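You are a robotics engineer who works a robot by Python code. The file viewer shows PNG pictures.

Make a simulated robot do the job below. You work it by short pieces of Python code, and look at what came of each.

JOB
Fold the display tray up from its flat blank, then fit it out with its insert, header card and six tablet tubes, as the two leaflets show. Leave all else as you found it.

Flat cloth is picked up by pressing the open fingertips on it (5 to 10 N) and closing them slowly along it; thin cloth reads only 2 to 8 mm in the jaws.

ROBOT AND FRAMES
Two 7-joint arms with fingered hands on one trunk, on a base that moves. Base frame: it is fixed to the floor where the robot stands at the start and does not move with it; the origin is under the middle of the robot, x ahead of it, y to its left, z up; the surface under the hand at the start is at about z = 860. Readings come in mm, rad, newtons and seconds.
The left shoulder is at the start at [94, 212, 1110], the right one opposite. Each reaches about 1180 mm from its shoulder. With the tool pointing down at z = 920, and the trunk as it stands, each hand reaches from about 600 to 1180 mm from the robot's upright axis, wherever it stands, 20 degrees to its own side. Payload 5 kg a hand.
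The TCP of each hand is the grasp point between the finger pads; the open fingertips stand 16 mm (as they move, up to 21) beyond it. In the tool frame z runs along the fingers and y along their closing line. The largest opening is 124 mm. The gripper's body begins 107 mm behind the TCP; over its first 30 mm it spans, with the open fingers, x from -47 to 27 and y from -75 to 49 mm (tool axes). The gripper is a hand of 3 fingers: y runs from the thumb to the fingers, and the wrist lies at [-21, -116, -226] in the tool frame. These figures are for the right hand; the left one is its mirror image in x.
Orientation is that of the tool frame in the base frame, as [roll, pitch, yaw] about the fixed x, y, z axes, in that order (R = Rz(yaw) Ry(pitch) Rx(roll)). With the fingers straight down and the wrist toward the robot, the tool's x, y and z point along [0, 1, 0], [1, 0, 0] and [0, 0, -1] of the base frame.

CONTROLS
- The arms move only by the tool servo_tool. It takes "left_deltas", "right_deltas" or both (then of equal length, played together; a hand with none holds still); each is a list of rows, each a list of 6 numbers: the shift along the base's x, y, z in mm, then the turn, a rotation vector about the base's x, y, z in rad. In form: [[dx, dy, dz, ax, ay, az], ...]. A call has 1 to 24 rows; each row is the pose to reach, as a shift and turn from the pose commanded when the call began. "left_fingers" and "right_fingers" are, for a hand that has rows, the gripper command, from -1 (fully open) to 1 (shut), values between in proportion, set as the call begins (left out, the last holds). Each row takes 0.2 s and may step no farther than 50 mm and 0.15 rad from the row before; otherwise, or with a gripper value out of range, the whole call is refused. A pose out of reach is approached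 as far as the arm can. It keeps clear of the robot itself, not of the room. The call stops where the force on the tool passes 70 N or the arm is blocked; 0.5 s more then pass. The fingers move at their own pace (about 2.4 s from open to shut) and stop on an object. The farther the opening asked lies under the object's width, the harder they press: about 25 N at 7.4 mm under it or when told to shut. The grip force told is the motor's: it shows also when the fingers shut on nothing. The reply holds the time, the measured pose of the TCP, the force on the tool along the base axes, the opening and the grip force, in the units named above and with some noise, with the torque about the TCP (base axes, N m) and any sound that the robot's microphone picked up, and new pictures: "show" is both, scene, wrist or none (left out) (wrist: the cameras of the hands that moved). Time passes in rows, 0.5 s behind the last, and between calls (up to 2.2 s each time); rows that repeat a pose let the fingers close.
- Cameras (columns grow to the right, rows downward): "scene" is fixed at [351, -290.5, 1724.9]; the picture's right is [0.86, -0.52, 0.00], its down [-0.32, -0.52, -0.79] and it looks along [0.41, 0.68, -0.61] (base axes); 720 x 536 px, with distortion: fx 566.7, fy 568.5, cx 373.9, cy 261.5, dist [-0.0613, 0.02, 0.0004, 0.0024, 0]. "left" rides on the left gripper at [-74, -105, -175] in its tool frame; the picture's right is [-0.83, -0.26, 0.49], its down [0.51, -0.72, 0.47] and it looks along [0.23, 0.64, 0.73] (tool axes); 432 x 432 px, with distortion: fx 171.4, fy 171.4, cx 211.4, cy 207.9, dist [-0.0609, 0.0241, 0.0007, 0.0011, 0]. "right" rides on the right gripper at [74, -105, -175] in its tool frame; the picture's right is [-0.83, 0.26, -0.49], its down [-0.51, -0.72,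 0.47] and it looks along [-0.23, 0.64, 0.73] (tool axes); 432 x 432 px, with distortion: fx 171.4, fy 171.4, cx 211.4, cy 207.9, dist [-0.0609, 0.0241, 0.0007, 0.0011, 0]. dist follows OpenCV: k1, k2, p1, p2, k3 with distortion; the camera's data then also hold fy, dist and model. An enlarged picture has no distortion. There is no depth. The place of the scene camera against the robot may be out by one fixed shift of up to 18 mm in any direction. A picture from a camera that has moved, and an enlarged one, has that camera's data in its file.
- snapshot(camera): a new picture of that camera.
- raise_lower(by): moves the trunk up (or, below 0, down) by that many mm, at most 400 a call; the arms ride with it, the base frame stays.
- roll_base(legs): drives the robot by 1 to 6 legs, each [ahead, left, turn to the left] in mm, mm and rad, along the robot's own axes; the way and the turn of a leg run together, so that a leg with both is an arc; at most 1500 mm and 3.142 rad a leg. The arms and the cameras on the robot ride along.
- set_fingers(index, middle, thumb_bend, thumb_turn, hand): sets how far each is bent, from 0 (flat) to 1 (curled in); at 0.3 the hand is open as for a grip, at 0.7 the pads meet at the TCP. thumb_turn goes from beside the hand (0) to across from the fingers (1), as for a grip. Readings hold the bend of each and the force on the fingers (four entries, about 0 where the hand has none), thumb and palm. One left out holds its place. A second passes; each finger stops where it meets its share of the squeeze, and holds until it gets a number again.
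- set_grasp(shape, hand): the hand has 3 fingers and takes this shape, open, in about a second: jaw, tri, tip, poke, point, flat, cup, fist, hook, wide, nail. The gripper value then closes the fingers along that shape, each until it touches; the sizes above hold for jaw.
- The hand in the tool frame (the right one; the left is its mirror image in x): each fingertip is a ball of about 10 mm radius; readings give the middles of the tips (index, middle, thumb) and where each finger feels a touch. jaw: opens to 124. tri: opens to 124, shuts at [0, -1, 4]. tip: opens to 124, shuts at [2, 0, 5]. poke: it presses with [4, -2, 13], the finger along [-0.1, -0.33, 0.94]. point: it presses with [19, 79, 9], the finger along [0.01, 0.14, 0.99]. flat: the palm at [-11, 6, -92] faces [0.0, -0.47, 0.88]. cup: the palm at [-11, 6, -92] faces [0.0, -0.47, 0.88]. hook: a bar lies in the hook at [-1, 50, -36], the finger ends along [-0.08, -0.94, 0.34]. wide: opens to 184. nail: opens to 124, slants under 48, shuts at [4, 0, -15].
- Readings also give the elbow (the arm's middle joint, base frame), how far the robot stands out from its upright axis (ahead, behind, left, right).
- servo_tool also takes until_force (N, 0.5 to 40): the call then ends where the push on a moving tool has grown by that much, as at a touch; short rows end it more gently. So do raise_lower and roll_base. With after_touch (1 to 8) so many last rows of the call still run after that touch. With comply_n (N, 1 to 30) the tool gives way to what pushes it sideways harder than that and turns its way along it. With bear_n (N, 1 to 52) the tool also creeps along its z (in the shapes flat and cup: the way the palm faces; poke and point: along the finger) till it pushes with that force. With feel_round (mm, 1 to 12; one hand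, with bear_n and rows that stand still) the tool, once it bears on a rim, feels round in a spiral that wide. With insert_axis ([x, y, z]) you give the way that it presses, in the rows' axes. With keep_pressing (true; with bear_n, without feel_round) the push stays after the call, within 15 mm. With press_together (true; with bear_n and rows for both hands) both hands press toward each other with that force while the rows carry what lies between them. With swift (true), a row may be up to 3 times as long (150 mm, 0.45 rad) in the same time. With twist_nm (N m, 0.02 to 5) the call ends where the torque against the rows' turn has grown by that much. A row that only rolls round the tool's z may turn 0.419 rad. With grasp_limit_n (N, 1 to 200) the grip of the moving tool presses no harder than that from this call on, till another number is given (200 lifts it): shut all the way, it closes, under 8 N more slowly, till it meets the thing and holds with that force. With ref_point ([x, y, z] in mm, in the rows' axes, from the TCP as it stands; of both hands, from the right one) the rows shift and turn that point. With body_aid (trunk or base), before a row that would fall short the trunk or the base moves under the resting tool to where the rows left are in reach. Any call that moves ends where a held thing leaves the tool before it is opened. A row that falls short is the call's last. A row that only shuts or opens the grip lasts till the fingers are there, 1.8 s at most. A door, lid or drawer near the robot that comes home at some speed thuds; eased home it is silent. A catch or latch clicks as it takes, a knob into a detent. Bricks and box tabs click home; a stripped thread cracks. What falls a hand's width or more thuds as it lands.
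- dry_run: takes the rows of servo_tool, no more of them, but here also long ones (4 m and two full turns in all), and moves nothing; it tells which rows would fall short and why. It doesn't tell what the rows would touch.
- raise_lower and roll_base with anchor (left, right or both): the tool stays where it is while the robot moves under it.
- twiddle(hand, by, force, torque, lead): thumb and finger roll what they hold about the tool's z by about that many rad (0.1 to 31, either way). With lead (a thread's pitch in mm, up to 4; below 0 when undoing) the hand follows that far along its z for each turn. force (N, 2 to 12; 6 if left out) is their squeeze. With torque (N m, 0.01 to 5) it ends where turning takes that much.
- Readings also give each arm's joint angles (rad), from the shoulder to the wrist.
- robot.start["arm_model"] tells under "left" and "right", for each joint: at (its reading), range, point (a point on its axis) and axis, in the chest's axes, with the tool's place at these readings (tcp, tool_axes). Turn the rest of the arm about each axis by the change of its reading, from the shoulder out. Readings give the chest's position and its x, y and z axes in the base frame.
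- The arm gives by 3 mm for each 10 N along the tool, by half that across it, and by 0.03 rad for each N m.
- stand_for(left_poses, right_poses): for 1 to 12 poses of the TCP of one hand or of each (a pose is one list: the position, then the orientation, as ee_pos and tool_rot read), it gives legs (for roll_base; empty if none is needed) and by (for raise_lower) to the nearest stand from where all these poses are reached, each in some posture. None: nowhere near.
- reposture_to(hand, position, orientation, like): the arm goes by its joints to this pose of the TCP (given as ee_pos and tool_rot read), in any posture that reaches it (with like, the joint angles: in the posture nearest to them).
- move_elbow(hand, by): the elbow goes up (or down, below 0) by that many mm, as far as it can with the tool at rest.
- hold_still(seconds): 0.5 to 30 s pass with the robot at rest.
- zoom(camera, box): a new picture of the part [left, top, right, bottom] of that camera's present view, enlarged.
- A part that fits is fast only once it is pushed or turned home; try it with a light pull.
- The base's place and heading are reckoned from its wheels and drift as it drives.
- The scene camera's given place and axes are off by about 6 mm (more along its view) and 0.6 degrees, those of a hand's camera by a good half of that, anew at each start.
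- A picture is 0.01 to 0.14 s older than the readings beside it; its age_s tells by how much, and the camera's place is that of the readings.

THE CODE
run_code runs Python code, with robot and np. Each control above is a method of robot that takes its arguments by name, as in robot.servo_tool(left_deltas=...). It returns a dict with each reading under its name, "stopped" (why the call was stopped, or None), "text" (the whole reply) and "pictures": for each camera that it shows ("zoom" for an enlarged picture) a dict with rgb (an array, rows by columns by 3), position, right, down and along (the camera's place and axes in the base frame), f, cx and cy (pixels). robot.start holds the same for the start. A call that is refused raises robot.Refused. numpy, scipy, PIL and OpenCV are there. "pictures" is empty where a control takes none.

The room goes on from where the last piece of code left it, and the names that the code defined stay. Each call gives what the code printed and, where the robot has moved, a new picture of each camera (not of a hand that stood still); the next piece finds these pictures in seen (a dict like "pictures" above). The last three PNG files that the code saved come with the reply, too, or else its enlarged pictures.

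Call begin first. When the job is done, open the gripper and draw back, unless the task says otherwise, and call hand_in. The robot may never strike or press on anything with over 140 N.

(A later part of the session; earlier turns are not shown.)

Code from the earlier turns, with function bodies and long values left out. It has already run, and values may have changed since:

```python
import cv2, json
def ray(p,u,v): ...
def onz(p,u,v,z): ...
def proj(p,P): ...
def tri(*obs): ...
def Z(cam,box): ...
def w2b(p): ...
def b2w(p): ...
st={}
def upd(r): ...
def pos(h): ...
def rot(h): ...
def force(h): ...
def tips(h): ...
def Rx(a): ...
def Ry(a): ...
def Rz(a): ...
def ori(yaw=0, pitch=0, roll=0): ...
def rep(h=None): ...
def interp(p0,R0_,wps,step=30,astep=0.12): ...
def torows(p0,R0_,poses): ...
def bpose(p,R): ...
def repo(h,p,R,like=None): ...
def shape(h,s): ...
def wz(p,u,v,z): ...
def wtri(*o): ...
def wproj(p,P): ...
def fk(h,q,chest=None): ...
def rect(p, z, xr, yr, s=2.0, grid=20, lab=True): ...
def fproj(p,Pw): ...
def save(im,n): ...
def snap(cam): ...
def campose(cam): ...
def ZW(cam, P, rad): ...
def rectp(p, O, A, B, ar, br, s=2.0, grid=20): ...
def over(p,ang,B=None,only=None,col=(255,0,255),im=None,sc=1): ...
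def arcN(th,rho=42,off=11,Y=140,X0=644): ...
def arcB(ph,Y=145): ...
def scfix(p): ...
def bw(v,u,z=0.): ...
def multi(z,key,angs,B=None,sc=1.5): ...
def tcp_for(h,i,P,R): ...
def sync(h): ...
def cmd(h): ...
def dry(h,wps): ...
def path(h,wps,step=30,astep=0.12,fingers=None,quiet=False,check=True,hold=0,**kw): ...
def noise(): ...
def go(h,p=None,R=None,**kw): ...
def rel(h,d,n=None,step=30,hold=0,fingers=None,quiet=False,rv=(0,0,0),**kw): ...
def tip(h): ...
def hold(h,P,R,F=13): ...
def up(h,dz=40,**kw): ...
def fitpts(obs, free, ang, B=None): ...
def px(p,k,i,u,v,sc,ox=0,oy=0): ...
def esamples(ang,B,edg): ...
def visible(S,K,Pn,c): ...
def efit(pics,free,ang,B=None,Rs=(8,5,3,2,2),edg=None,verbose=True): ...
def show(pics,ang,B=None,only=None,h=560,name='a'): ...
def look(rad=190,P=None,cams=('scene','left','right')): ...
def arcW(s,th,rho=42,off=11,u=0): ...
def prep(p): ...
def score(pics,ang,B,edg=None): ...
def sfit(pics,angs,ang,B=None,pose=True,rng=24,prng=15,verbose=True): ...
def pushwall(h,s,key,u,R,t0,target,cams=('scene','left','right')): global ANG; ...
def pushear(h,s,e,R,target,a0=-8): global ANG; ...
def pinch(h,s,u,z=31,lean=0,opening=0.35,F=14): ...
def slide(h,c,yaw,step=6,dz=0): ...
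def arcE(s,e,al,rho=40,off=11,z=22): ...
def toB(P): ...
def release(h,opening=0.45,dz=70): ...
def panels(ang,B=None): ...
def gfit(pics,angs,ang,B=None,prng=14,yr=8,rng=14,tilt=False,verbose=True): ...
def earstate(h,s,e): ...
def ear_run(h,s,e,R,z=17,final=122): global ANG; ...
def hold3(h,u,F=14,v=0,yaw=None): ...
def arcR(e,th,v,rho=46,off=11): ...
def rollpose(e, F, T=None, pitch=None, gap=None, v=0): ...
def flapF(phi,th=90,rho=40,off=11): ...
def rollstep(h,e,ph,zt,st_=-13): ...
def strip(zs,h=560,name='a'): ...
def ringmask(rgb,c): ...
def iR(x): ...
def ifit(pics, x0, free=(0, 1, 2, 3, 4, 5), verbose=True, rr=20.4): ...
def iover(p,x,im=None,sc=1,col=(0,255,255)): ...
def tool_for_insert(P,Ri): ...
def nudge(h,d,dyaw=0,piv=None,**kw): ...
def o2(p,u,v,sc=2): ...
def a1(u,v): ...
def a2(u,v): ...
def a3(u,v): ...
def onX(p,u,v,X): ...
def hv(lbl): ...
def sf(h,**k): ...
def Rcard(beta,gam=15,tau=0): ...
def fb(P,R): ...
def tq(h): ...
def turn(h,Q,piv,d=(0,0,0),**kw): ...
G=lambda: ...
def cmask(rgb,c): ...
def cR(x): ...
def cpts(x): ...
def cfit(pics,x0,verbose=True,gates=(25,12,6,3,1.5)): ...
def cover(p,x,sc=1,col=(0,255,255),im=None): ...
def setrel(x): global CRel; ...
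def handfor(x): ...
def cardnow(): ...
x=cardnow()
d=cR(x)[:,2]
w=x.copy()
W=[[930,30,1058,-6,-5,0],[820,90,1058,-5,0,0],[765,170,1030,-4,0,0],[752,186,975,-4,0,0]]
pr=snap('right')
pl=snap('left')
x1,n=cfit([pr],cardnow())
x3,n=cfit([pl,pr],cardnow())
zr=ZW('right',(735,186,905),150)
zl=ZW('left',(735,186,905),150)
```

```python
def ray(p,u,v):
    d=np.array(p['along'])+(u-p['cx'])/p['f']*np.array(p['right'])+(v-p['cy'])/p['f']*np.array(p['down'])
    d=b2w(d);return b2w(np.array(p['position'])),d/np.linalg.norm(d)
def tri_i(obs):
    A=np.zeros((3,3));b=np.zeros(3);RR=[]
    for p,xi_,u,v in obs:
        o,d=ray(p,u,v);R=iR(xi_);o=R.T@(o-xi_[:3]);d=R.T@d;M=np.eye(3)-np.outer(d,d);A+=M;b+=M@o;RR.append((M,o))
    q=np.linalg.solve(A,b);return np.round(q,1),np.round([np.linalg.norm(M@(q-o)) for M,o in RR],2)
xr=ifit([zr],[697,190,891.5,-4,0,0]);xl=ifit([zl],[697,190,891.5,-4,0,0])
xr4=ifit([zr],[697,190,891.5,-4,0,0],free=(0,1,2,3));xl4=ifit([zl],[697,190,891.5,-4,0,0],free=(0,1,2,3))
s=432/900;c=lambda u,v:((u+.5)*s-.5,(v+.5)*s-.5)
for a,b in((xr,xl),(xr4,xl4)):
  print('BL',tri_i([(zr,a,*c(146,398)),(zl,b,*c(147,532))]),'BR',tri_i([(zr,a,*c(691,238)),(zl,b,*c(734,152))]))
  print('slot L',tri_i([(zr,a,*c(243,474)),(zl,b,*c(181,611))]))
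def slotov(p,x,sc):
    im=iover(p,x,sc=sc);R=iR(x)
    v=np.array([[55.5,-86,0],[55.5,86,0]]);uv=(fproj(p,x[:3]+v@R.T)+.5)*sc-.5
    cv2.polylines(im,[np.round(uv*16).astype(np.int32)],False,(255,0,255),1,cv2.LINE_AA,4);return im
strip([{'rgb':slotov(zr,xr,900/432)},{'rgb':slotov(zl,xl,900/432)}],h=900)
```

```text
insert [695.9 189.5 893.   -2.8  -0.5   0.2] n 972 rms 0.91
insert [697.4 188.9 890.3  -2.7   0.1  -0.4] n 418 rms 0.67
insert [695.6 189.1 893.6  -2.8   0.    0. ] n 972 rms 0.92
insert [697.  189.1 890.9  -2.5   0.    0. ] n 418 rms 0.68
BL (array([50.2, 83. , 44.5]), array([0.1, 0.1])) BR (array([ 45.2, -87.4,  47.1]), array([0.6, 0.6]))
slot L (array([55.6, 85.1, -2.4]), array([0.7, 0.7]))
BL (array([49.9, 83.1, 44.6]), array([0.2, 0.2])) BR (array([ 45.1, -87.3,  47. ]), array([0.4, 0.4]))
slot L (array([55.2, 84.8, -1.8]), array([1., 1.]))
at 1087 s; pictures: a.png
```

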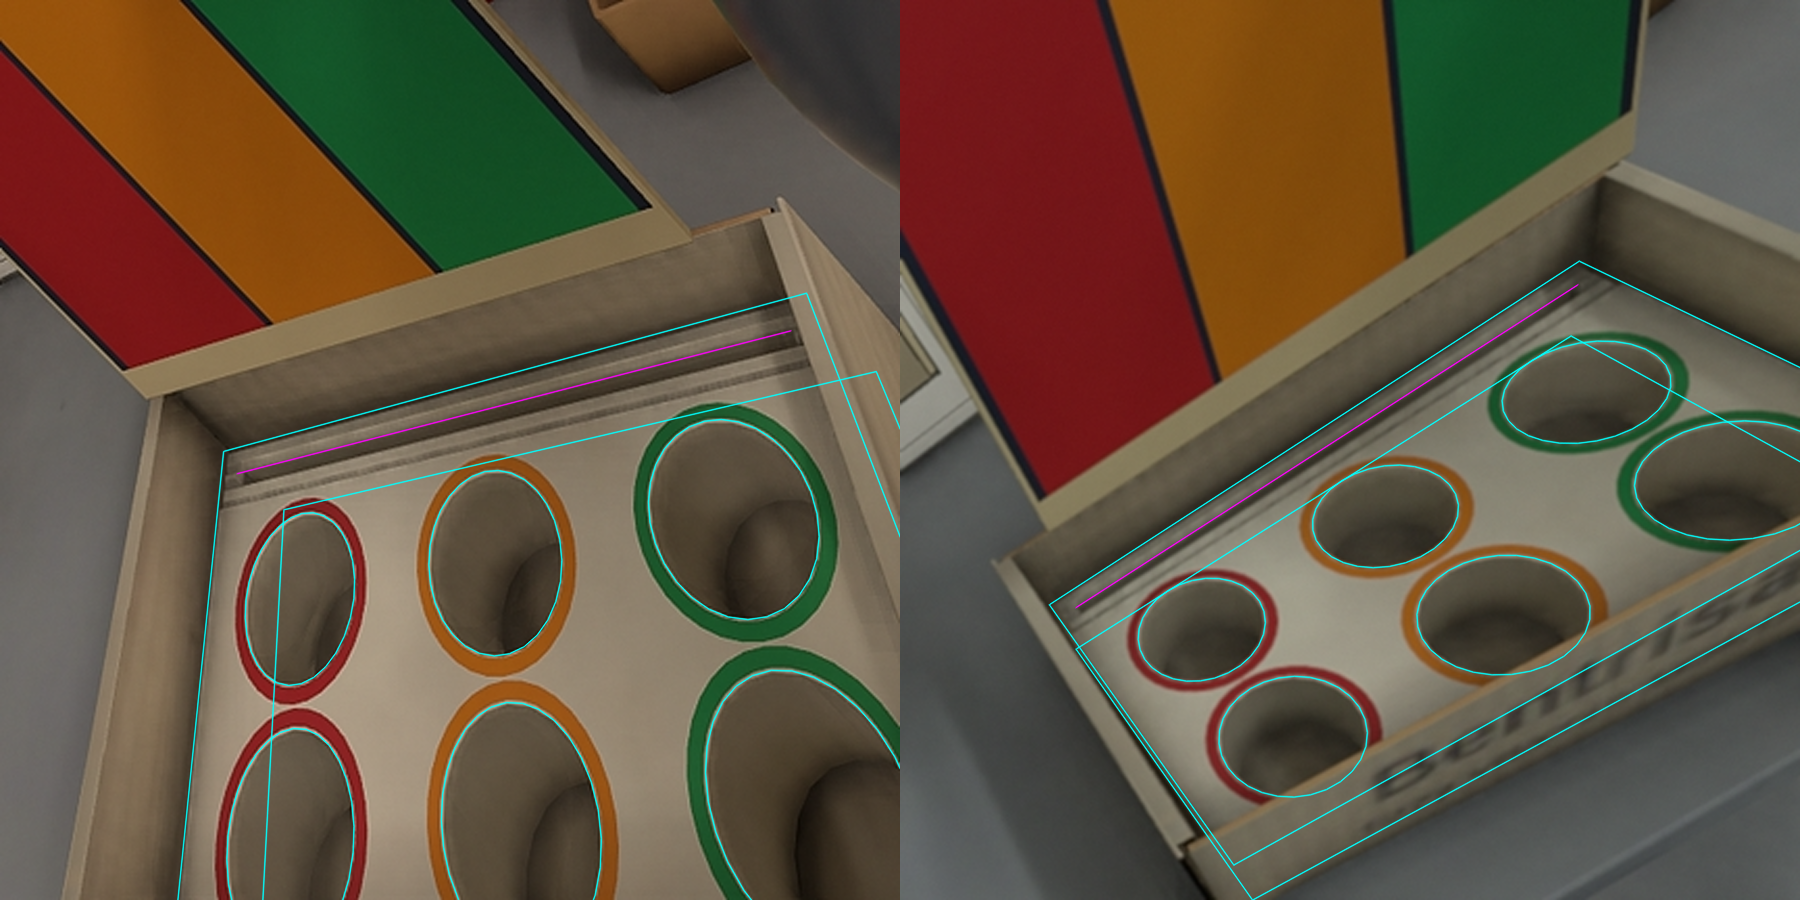

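```python
setrel([745.4,184.6,937.3,-4.3,1.0,-0.85])
path('right',[handfor([750,186.5,930,-2.7,0,0]),handfor([751.9,186.5,902,-2.7,0,0])],step=5,astep=0.02,until_force=2.0)
print(st['stopped'],st['right_elbow'],np.round(cardnow(),1))
upd(robot.hold_still(seconds=0.6))
zr=ZW('right',(735,186,895),125);zl=ZW('left',(735,186,895),125)
xr=ifit([zr],[696,189,892,-2.7,0,0],free=(0,1,2,3));xl=ifit([zl],[697,189,891.5,-2.7,0,0],free=(0,1,2,3))
strip([zr,zl],h=900)
```

```text
right pos [ 730.1  123.1 1074.3] z [0.39, 0.92, -0.09] y [0.89, -0.35, 0.29] F [-0.6 -0.9 -0.1] w 5.5 g 16.4 ff [10.9, 5.6, 0.0, 0.0, 16.7, 0.0]
None [370.4, -296.0, 969.3] [751.9 186.5 902.   -2.7   0.    0. ]
insert [696.7 188.9 894.5  -3.    0.    0. ] n 964 rms 0.95
insert [697.  189.2 890.9  -2.5   0.    0. ] n 498 rms 0.71
at 1090 s; pictures: scene, right, a.png
```

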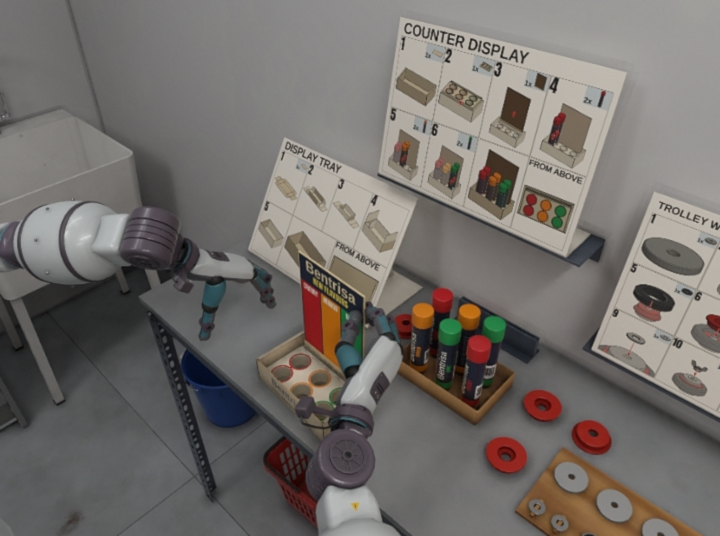

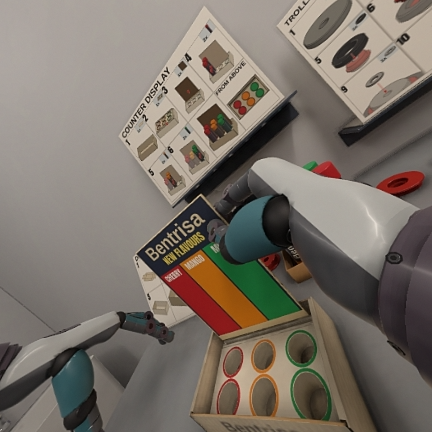

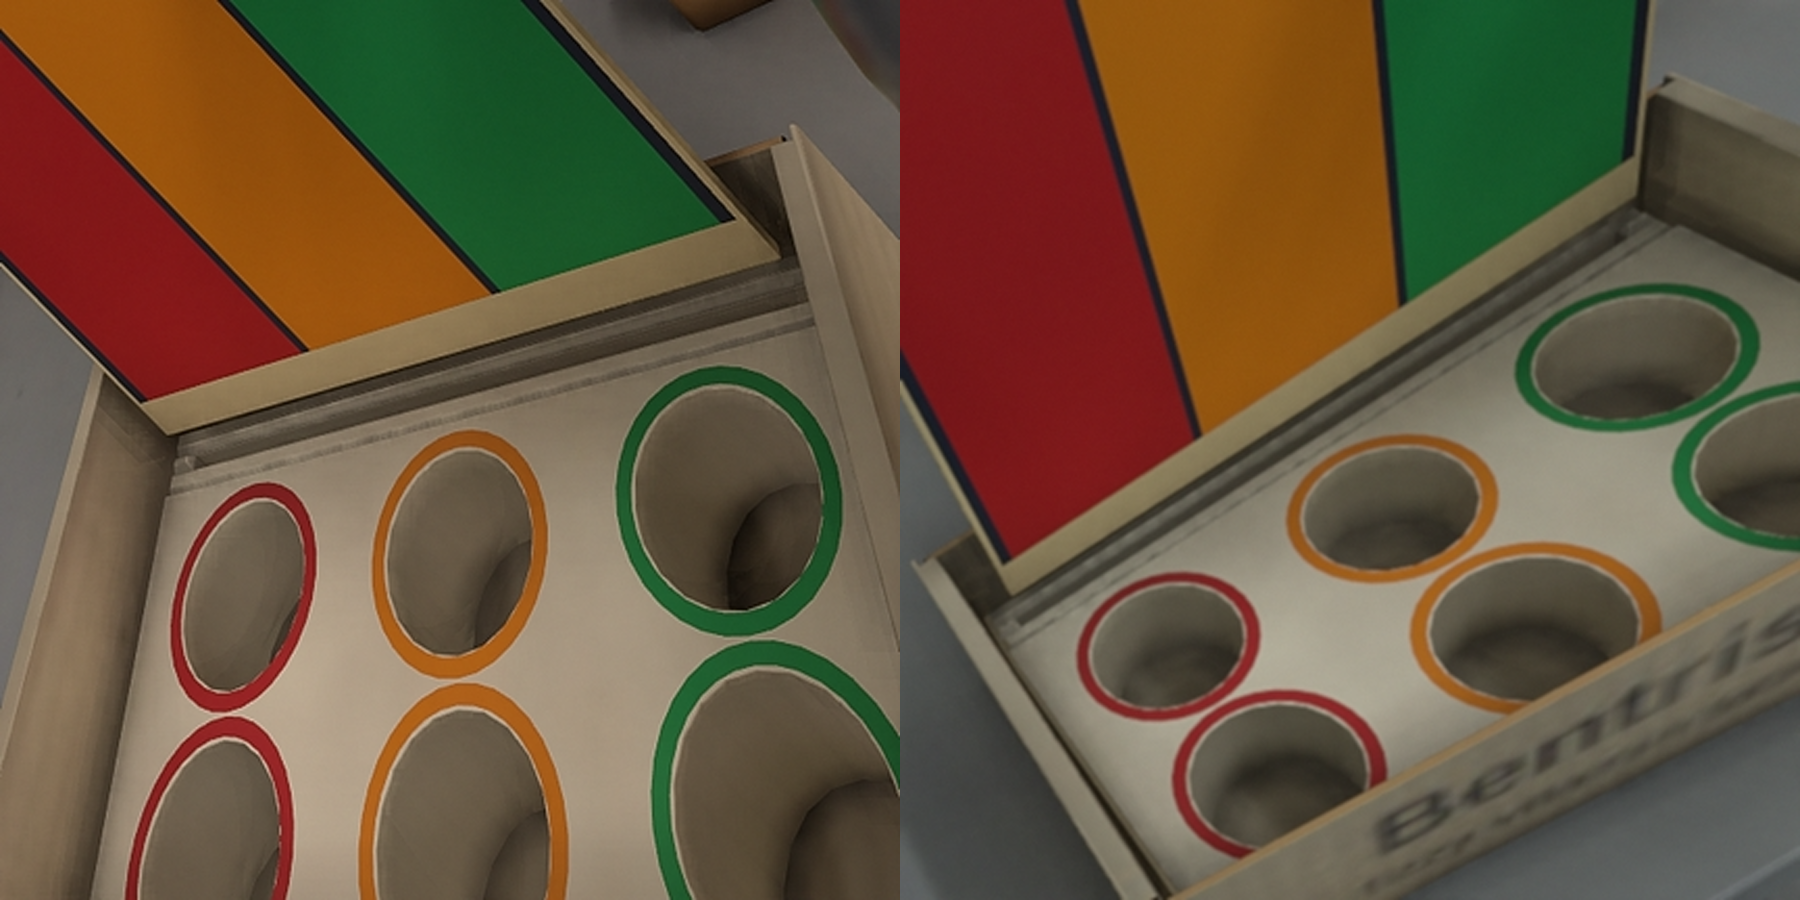

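```python
print('BL',tri_i([(zr,xr,*c(170,436)),(zl,xl,*c(111,595))]),'BR',tri_i([(zr,xr,*c(777,257)),(zl,xl,*c(737,196))]))
z1=ZW('right',(755,270,895),30);z2=ZW('left',(755,270,895),30);z3=ZW('right',(748,102,895),30);z4=ZW('left',(748,102,895),30)
strip([z1,z2],h=800,name='a');strip([z3,z4],h=800,name='b')
```

```text
BL (array([54.4, 83.4,  9.9]), array([0.1, 0.1])) BR (array([ 52.7, -85.8,  10.9]), array([0.2, 0.2]))
at 1090 s; pictures: a.png, b.png
```

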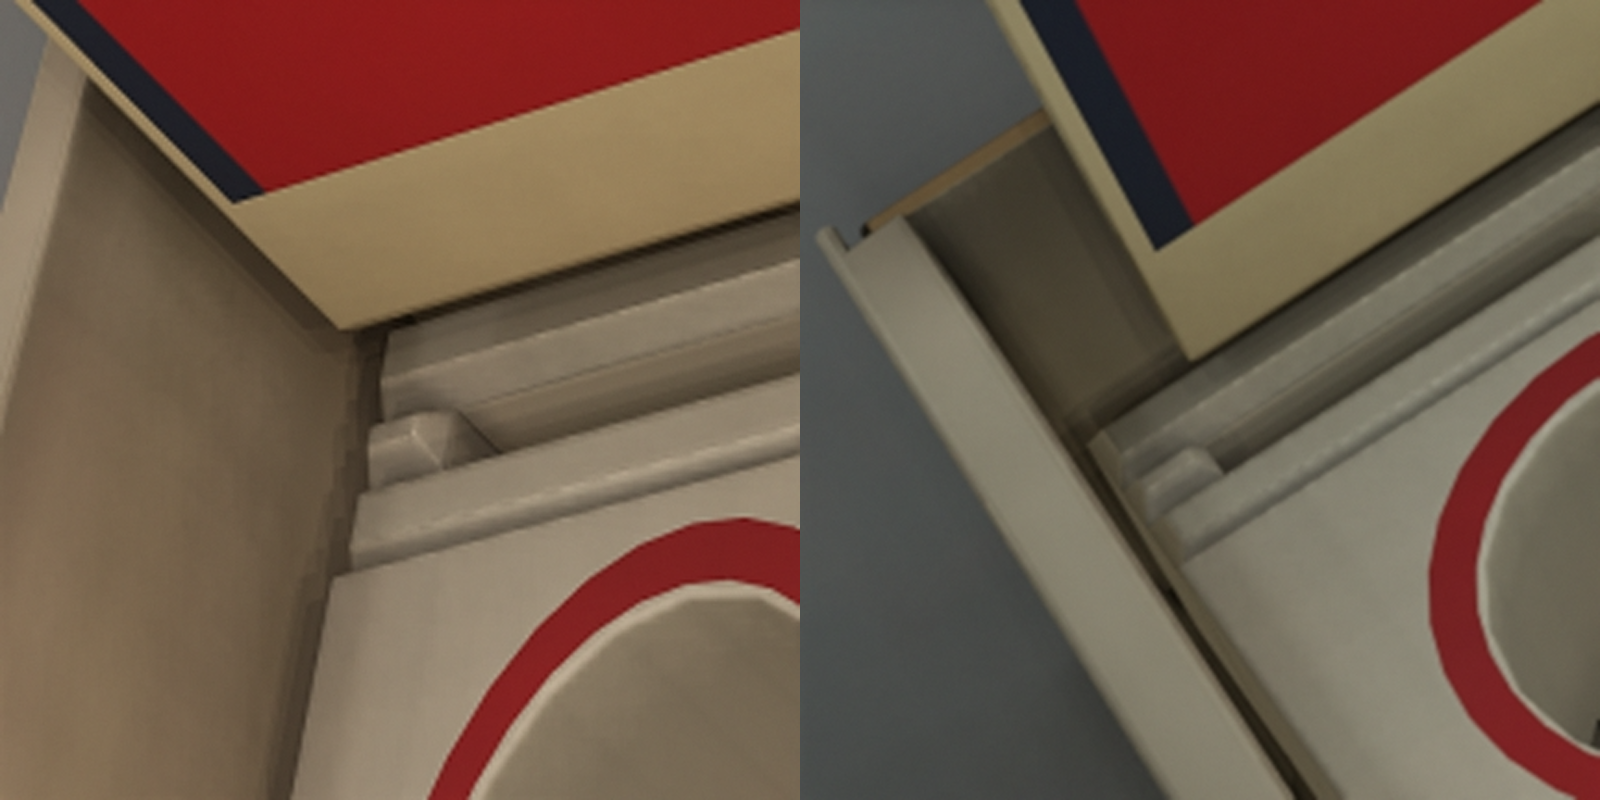

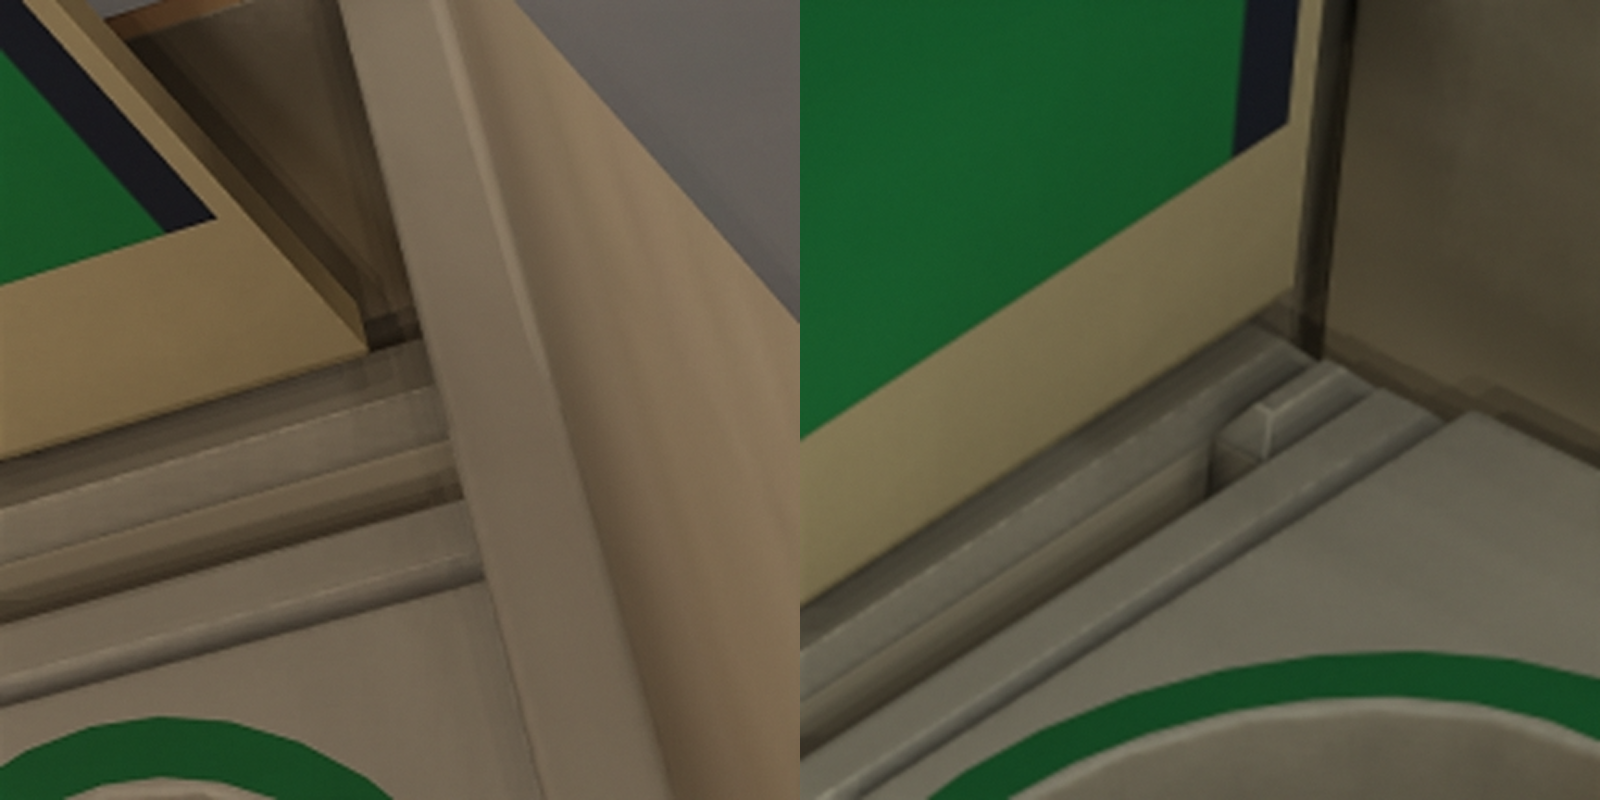

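```python
setrel([751.4,185.3,902,-3.2,0,-0.3])
path('right',[handfor([751.9,186.5,900,-2.7,0,0])],step=3)
path('right',[handfor([751.9,186.5,880,-2.7,0,0])],step=2,until_force=2.5)
print(st['stopped'],np.round(cardnow(),1));print(st['text'][-400:])
upd(robot.hold_still(seconds=0.6));rep('right')
zr=ZW('right',(735,186,895),125);zl=ZW('left',(735,186,895),125)
strip([zr,zl],h=900)
```

```text
right pos [ 732.6  121.3 1072.3] z [0.38, 0.92, -0.09] y [0.89, -0.34, 0.29] F [-0.2 -0.6  0.1] w 5.5 g 16.8 ff [10.9, 5.7, 0.1, 0.0, 16.7, 0.1]
right pos [ 731.1  123.3 1051.5] z [0.38, 0.92, -0.09] y [0.89, -0.34, 0.29] F [ 0.6  0.1 -0.5] w 5.5 g 16.9 ff [10.9, 5.7, 0.0, 0.0, 16.7, 0.0]
None [751.9 186.5 880.   -2.7   0.    0. ]
0.78, -0.747, 2.115, -0.468, -0.368, 2.543]
right_elbow: [356.5, -289.1, 952.1]
right joints allow a turn about the tool's z of: [3.316, -6.283]
trunk travel left (down, up): [-464.0, 100.0]
robot x, y, heading: [-5.9, 155.8, 0.29]
stands out: [755.0, 260.0, 698.0, 624.0]
chest position: [36.3, 166.0, 1279.8]
chest axes: [[0.8742, 0.2594, -0.4105], [-0.2845, 0.9587, 0.0], [0.3936, 0.1168, 0.9119]]
right pos [ 731.1  123.2 1051.8] z [0.38, 0.92, -0.09] y [0.89, -0.34, 0.29] F [ 0.2  0.1 -0.3] w 5.5 g 16.3 ff [10.9, 5.7, 0.0, 0.0, 16.6, 0.0]
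at 1093 s; pictures: scene, right, a.png
```

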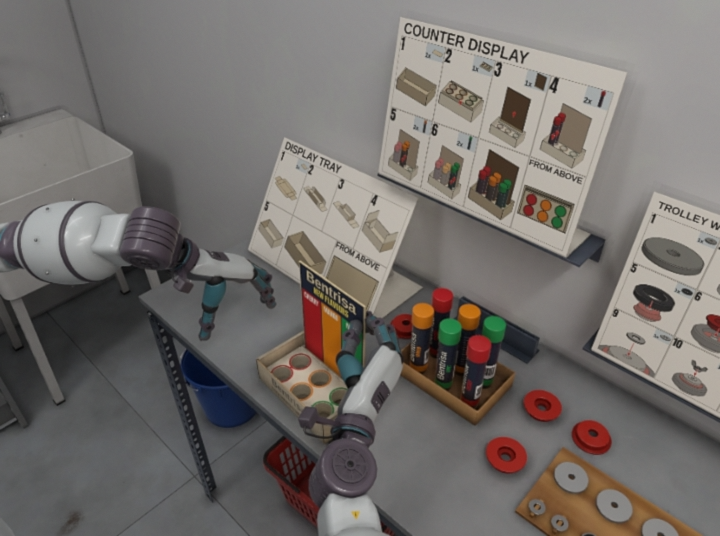

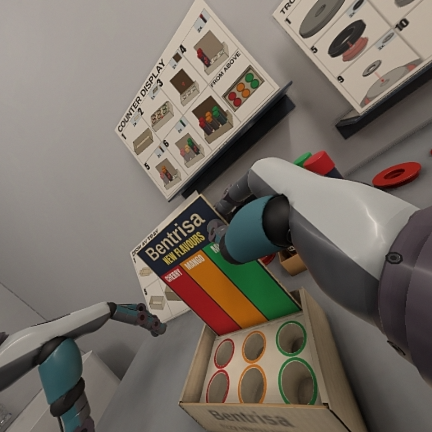

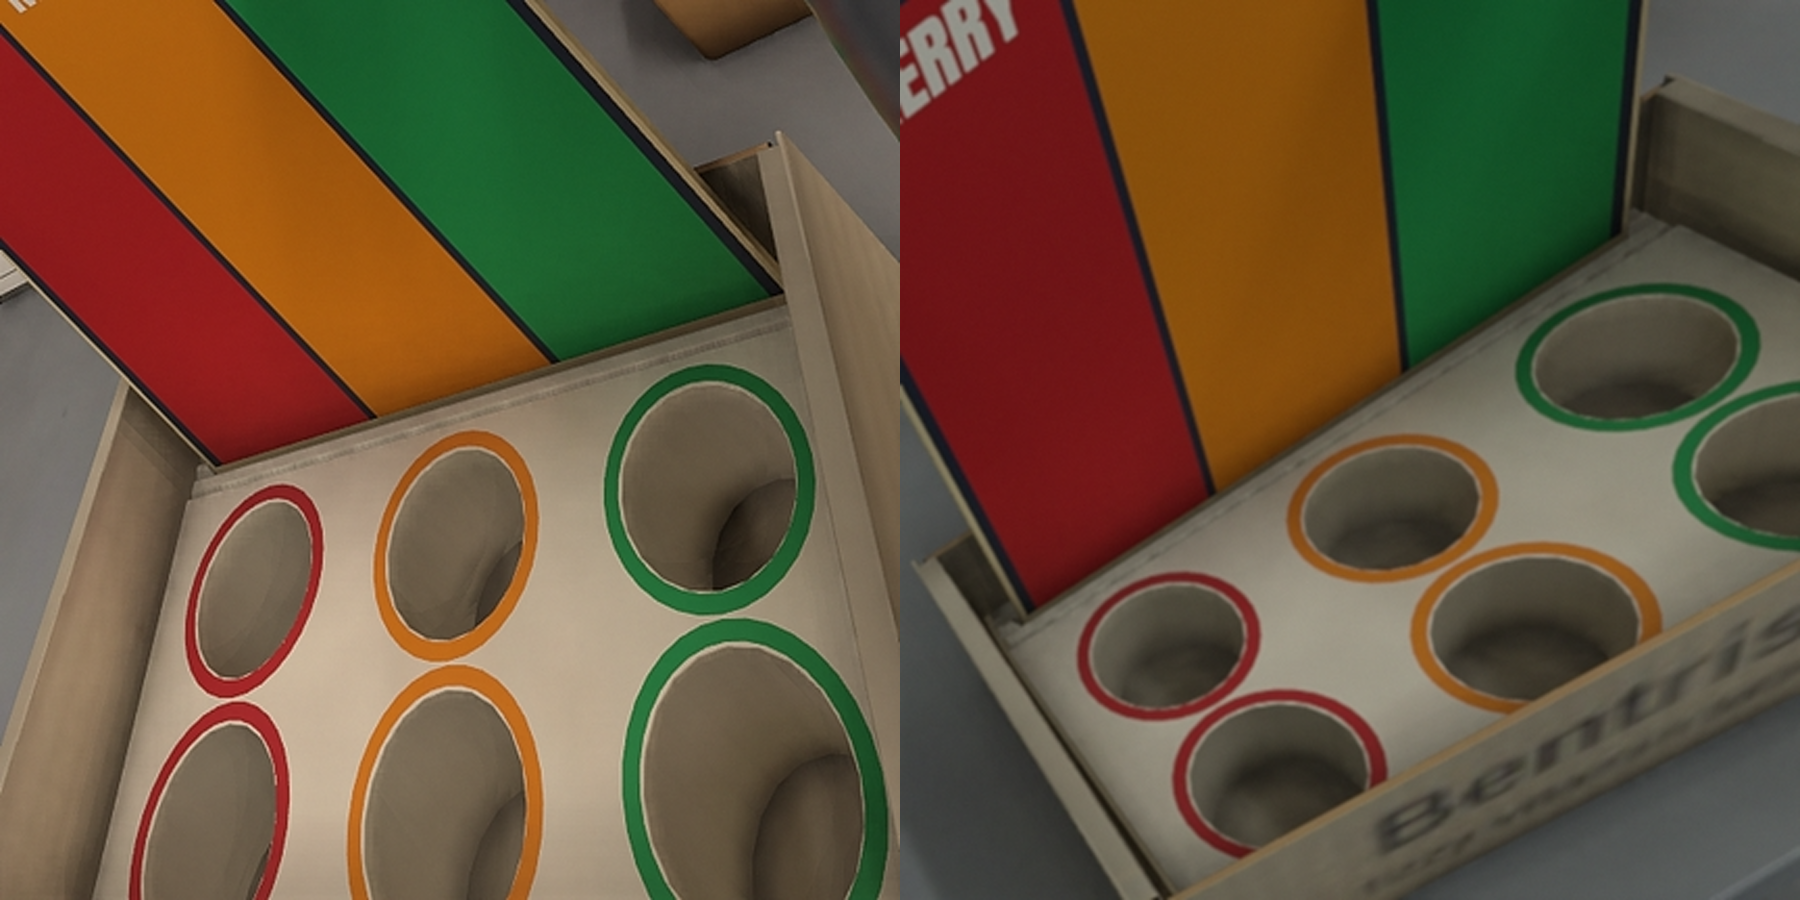

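```python
path('right',[handfor([751.9,186.5,857,-2.7,0,0])],step=1.5,until_force=3)
print(st['stopped'],np.round(cardnow(),1));print([l for l in st['text'].split('\n') if 'sound' in l or 'hear' in l or 'stopped' in l])
upd(robot.hold_still(seconds=0.6));rep('right');print(tq('right'))
zr=ZW('right',(735,186,895),125);zl=ZW('left',(735,186,895),125)
pl=snap('left');pr=snap('right');x3,n=cfit([pl,pr],cardnow())
strip([zr,zl],h=900)
```

```text
right pos [ 730.7  122.  1042.7] z [0.38, 0.92, -0.09] y [0.89, -0.34, 0.29] F [ 0.4 -0.1  0.1] w 5.6 g 16.1 ff [10.5, 5.6, 0.1, 0.1, 16.0, 0.1]
STOPPED: stopped in row 9 (right hand): the force on the tool changed by as much as was asked; the commanded pose now lies on the row's line, as far along as the tool got
stopped in row 9 (right hand): the force on the tool changed by as much as was asked; the commanded pose now lies on the row's line, as far along as the tool got [750.5 184.7 871.2  -2.8   0.2  -0.3]
["stopped in row 9 (right hand): the force on the tool changed by as much as was asked; the commanded pose now lies on the row's line, as far along as the tool got"]
right pos [ 730.6  122.  1042.7] z [0.38, 0.92, -0.09] y [0.89, -0.34, 0.29] F [-1.3  0.8  0.2] w 5.7 g 16.2 ff [10.3, 5.7, 0.0, 0.0, 16.0, 0.1]
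[-0.02, -0.0, 0.01]
card [756.3 186.8 869.   -0.7   0.5  -0.4] inl 266 med 0.71
at 1096 s; pictures: scene, right, a.png
```

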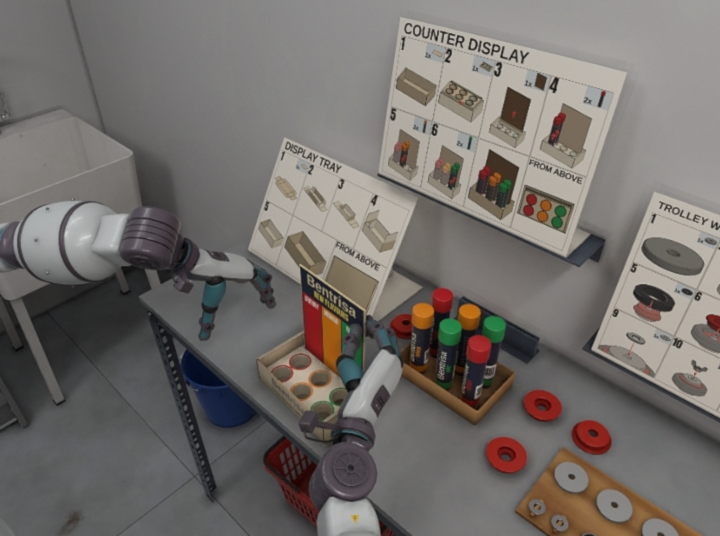

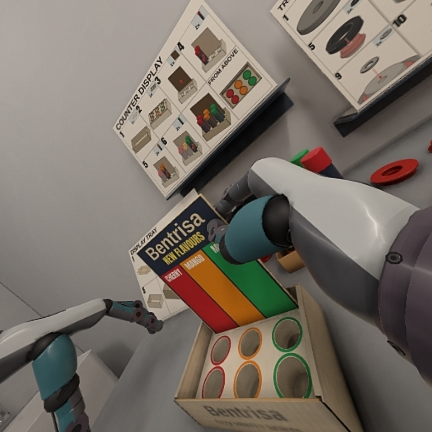

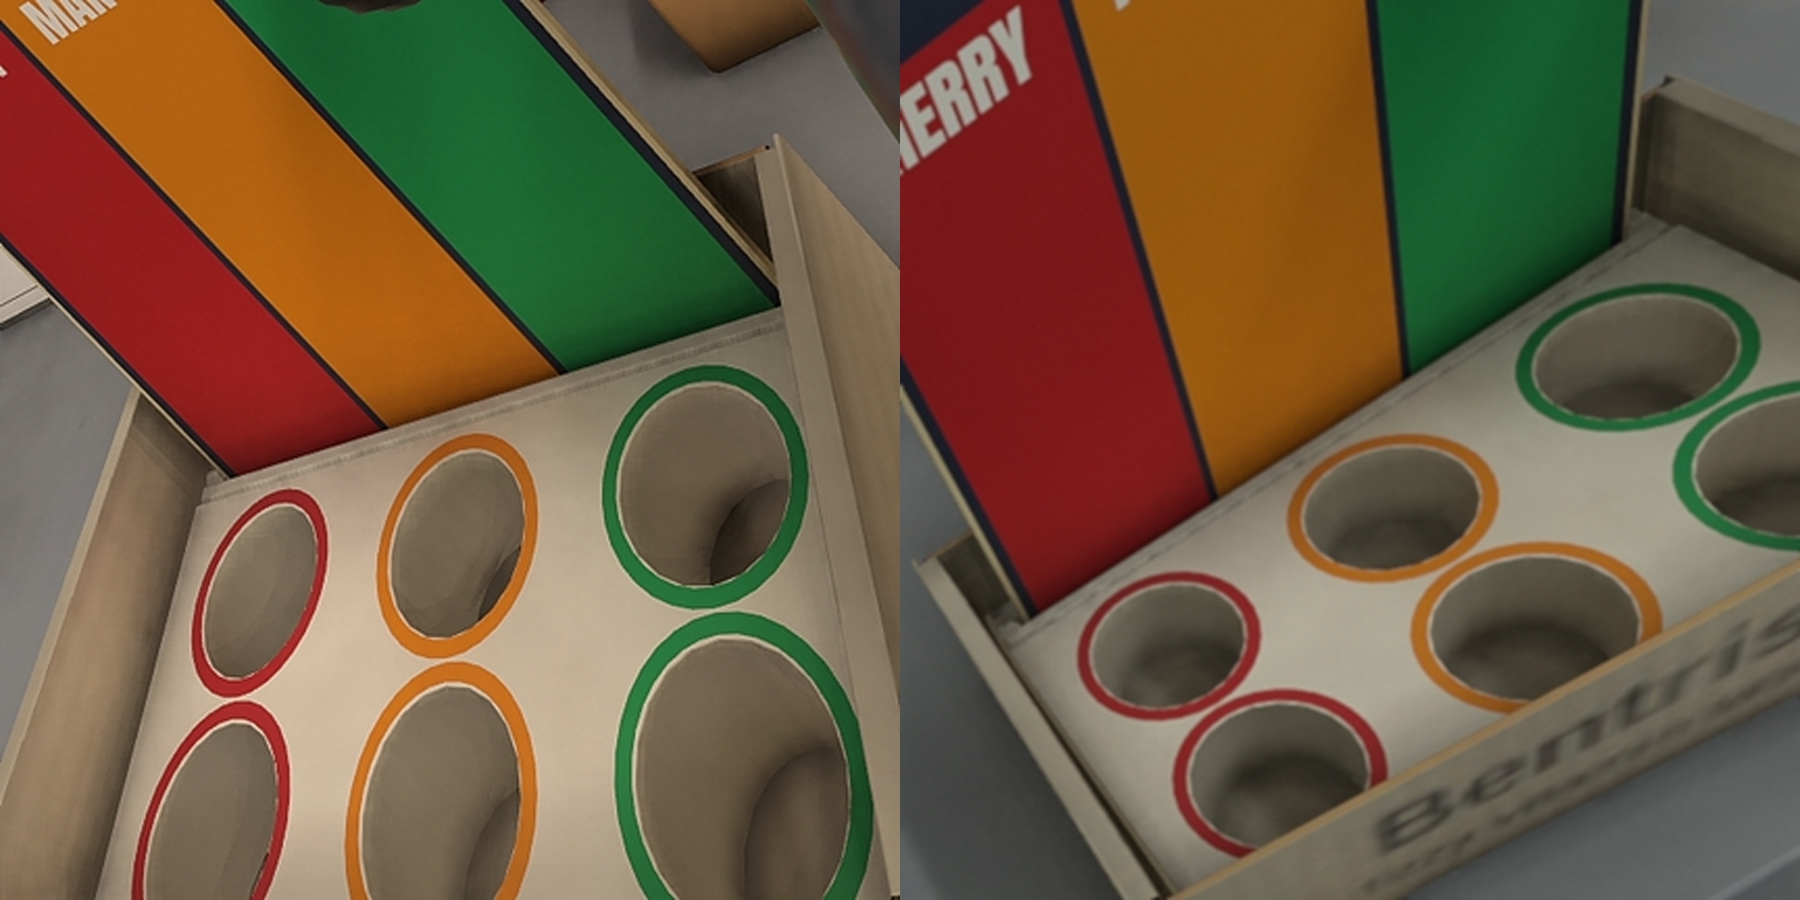

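```python
za=ZW('left',(752,255,960),70)
for k in range(3):
    rel('right',(0,0,-1.5),n=1,hold=2,quiet=True);upd(robot.hold_still(seconds=0.5));rep('right');print(tq('right'))
    if force('right')[2]>6: break
zb=ZW('left',(752,255,960),70)
strip([za,zb],h=800)
```

```text
right pos [ 731.   122.5 1042.2] z [0.38, 0.92, -0.09] y [0.89, -0.34, 0.29] F [0.2 0.1 3.7] w 5.6 g 15.3 ff [10.1, 5.6, 0.0, 0.0, 15.7, 0.1]
[-0.07, -0.01, -0.03]
right pos [ 730.8  122.5 1042.4] z [0.38, 0.92, -0.09] y [0.89, -0.34, 0.29] F [-0.7  1.1  6.7] w 5.6 g 15.7 ff [9.8, 5.7, 0.0, 0.0, 15.4, 0.0]
[-0.09, -0.1, 0.01]
at 1098 s; pictures: scene, a.png
```

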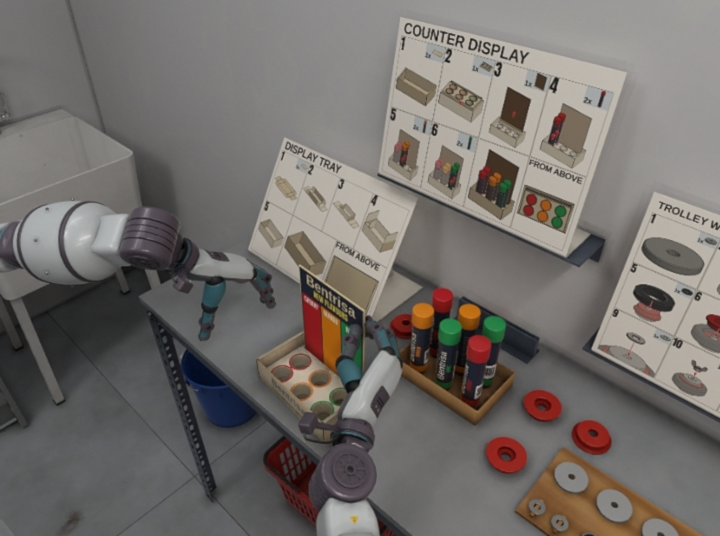

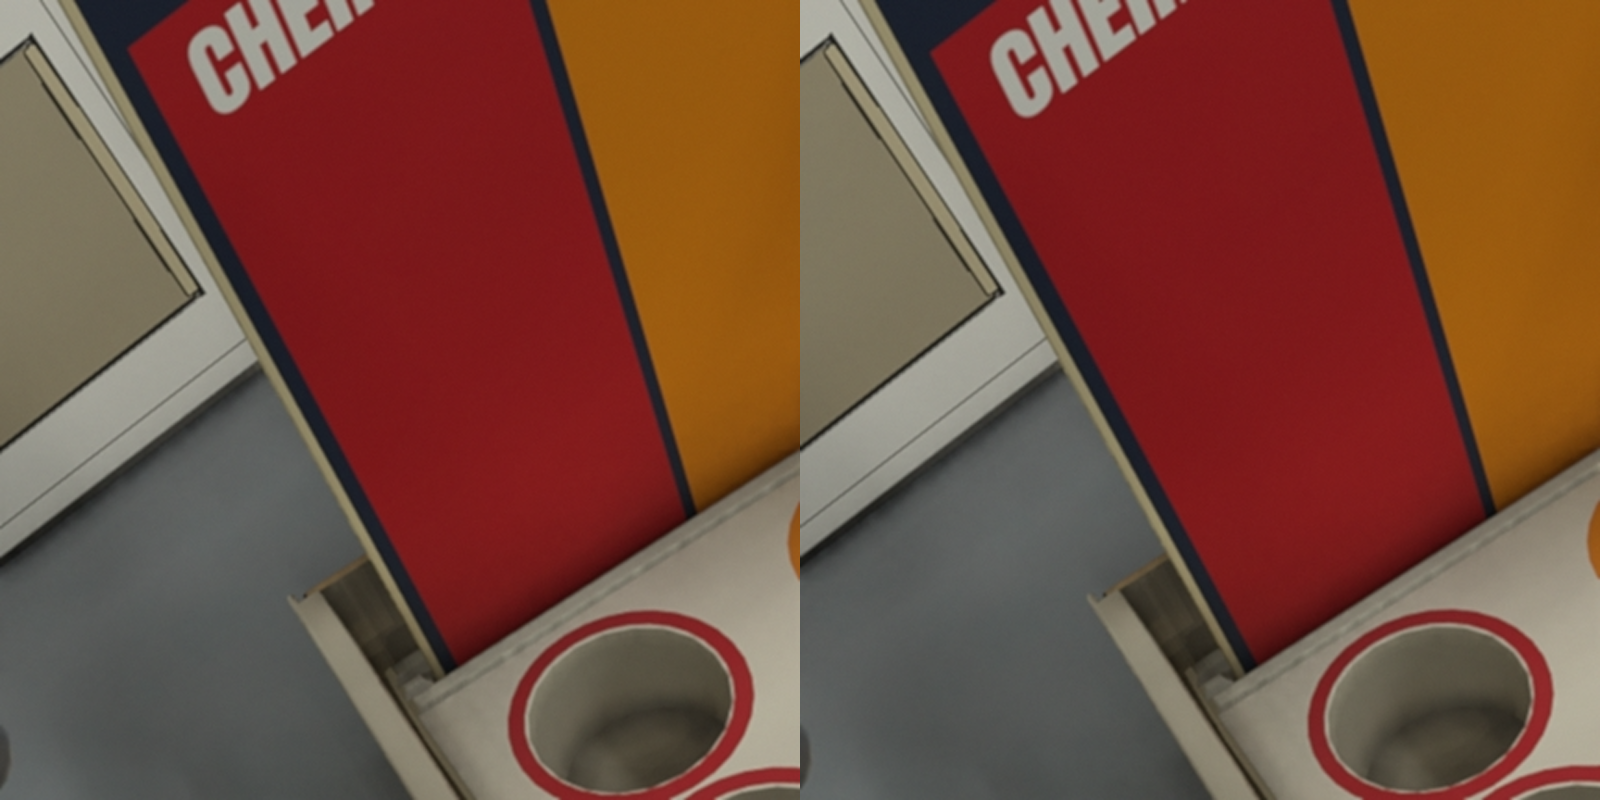

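```python
for k in range(4):
    rel('right',(0,0,-1.2),n=1,hold=2,quiet=True);upd(robot.hold_still(seconds=0.5));rep('right');print(tq('right'),[l for l in st['text'].split('\n') if 'sound' in l or 'hear' in l or 'click' in l])
    if force('right')[2]>11.5: break
zc=ZW('left',(752,255,960),70)
strip([zb,zc],h=800)
```

```text
right pos [ 730.4  122.3 1041.6] z [0.38, 0.92, -0.09] y [0.89, -0.34, 0.29] F [ 0.2 -0.3  7.8] w 5.6 g 15.1 ff [9.7, 5.3, 0.0, 0.0, 14.8, 0.0]
[-0.13, -0.18, -0.01] []
right pos [ 729.7  123.  1039.9] z [0.38, 0.92, -0.09] y [0.89, -0.34, 0.29] F [-0.1  0.6  8.7] w 5.6 g 14.9 ff [9.4, 5.2, 0.0, 0.0, 14.5, 0.1]
[-0.13, -0.18, -0.01] []
right pos [ 731.3  123.1 1039.7] z [0.38, 0.92, -0.09] y [0.89, -0.34, 0.29] F [-0.7 -0.5 10.1] w 5.6 g 14.9 ff [9.8, 5.6, 0.1, 0.0, 15.0, 0.1]
[-0.13, -0.23, -0.02] []
right pos [ 731.5  123.1 1039.2] z [0.38, 0.92, -0.09] y [0.89, -0.34, 0.29] F [ 0.5 -0.  10.9] w 5.6 g 15.1 ff [10.0, 5.5, 0.0, 0.0, 15.1, 0.0]
[-0.07, -0.27, -0.02] []
at 1103 s; pictures: scene, a.png
```

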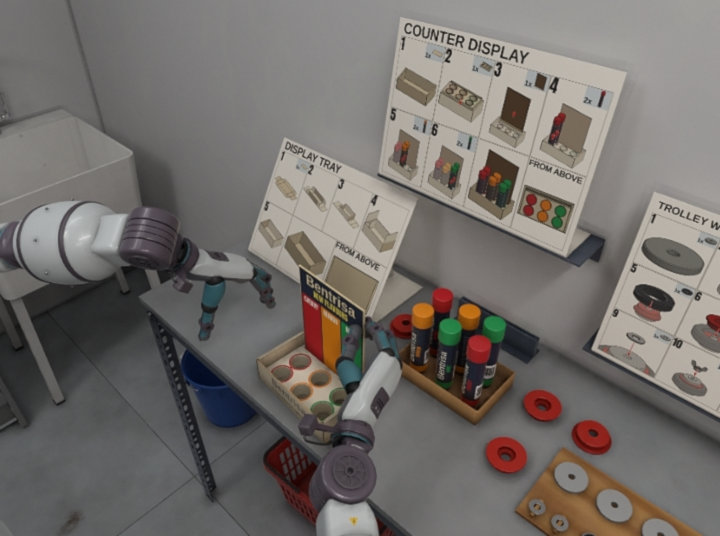

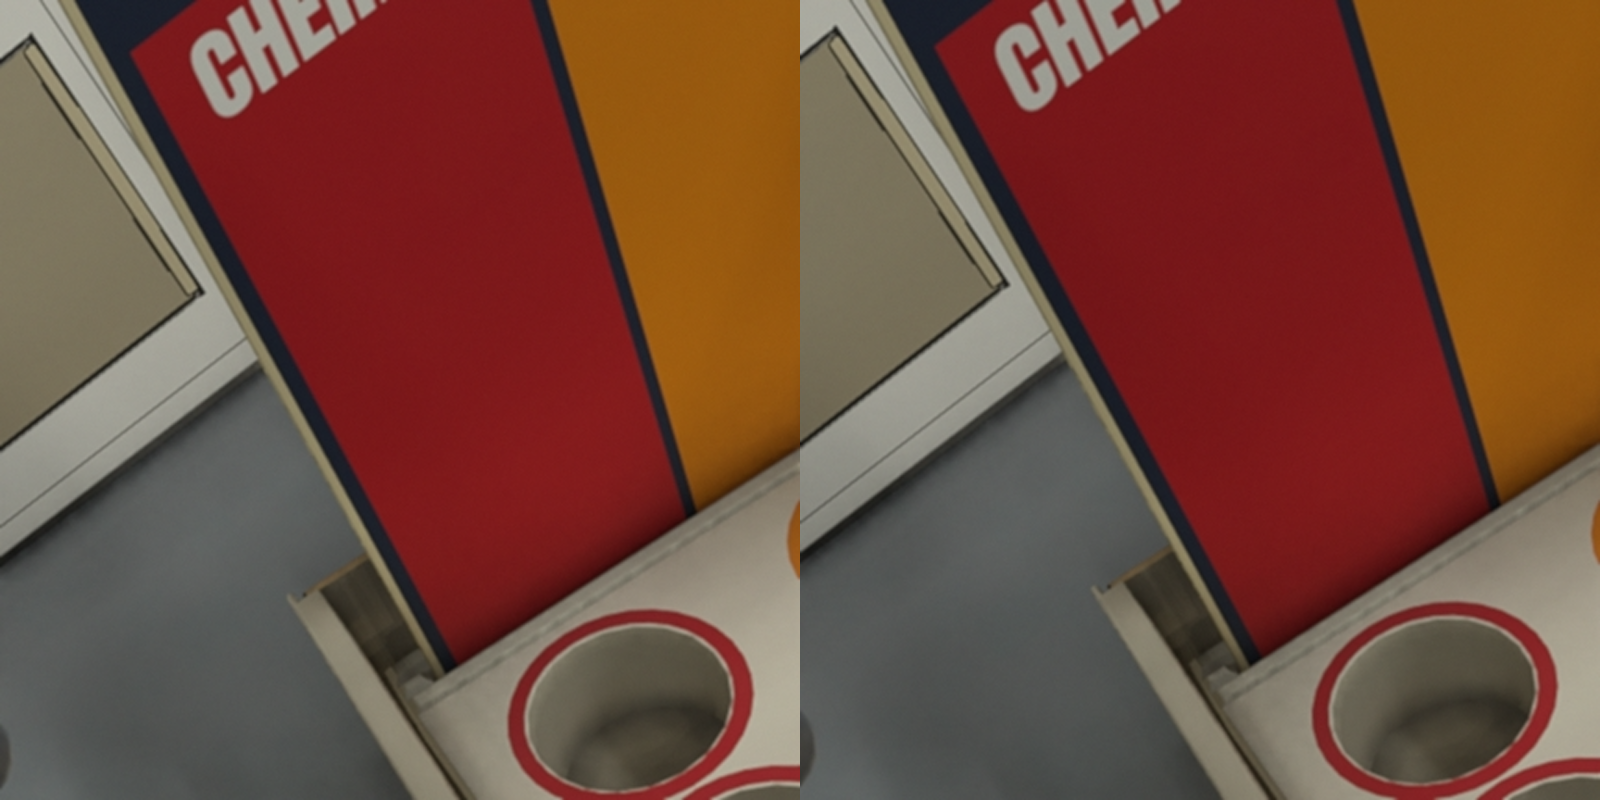

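```python
for k in range(8):
    f=force('right')[2]
    if f<2.5: break
    rel('right',(0,0,max(0.7,min(2,f*0.25))),n=1,hold=2,quiet=True);upd(robot.hold_still(seconds=0.5))
rep('right')
sf('right',index=0.52,middle=0.52,thumb_bend=0.62);rep('right');print(st['right_fingertips'],np.round(tips('right'),1))
zc=ZW('left',(752,186,980),160);zr=ZW('right',(750,150,1000),140)
strip([zr,zc],h=800)
```

```text
right pos [ 730.8  121.6 1040.7] z [0.38, 0.92, -0.09] y [0.89, -0.34, 0.29] F [0.9 0.3 1.5] w 5.4 g 15.9 ff [10.1, 6.0, 0.0, 0.0, 15.9, 0.0]
right pos [ 730.9  121.6 1040.5] z [0.38, 0.92, -0.09] y [0.9, -0.34, 0.28] F [-0.9 -1.   0. ] w 46.0 g 0.0 ff [0.1, 0.0, 0.1, 0.0, 0.0, 0.0]
[[7.8, 37.2, 4.8], [-16.0, 37.0, 4.7], [-0.2, -23.0, 3.2]] [[ 764.3  114.7 1058.1]
 [ 769.6  110.3 1035.3]
 [ 711.6  132.4 1033.5]]
at 1110 s; pictures: scene, right, a.png
```

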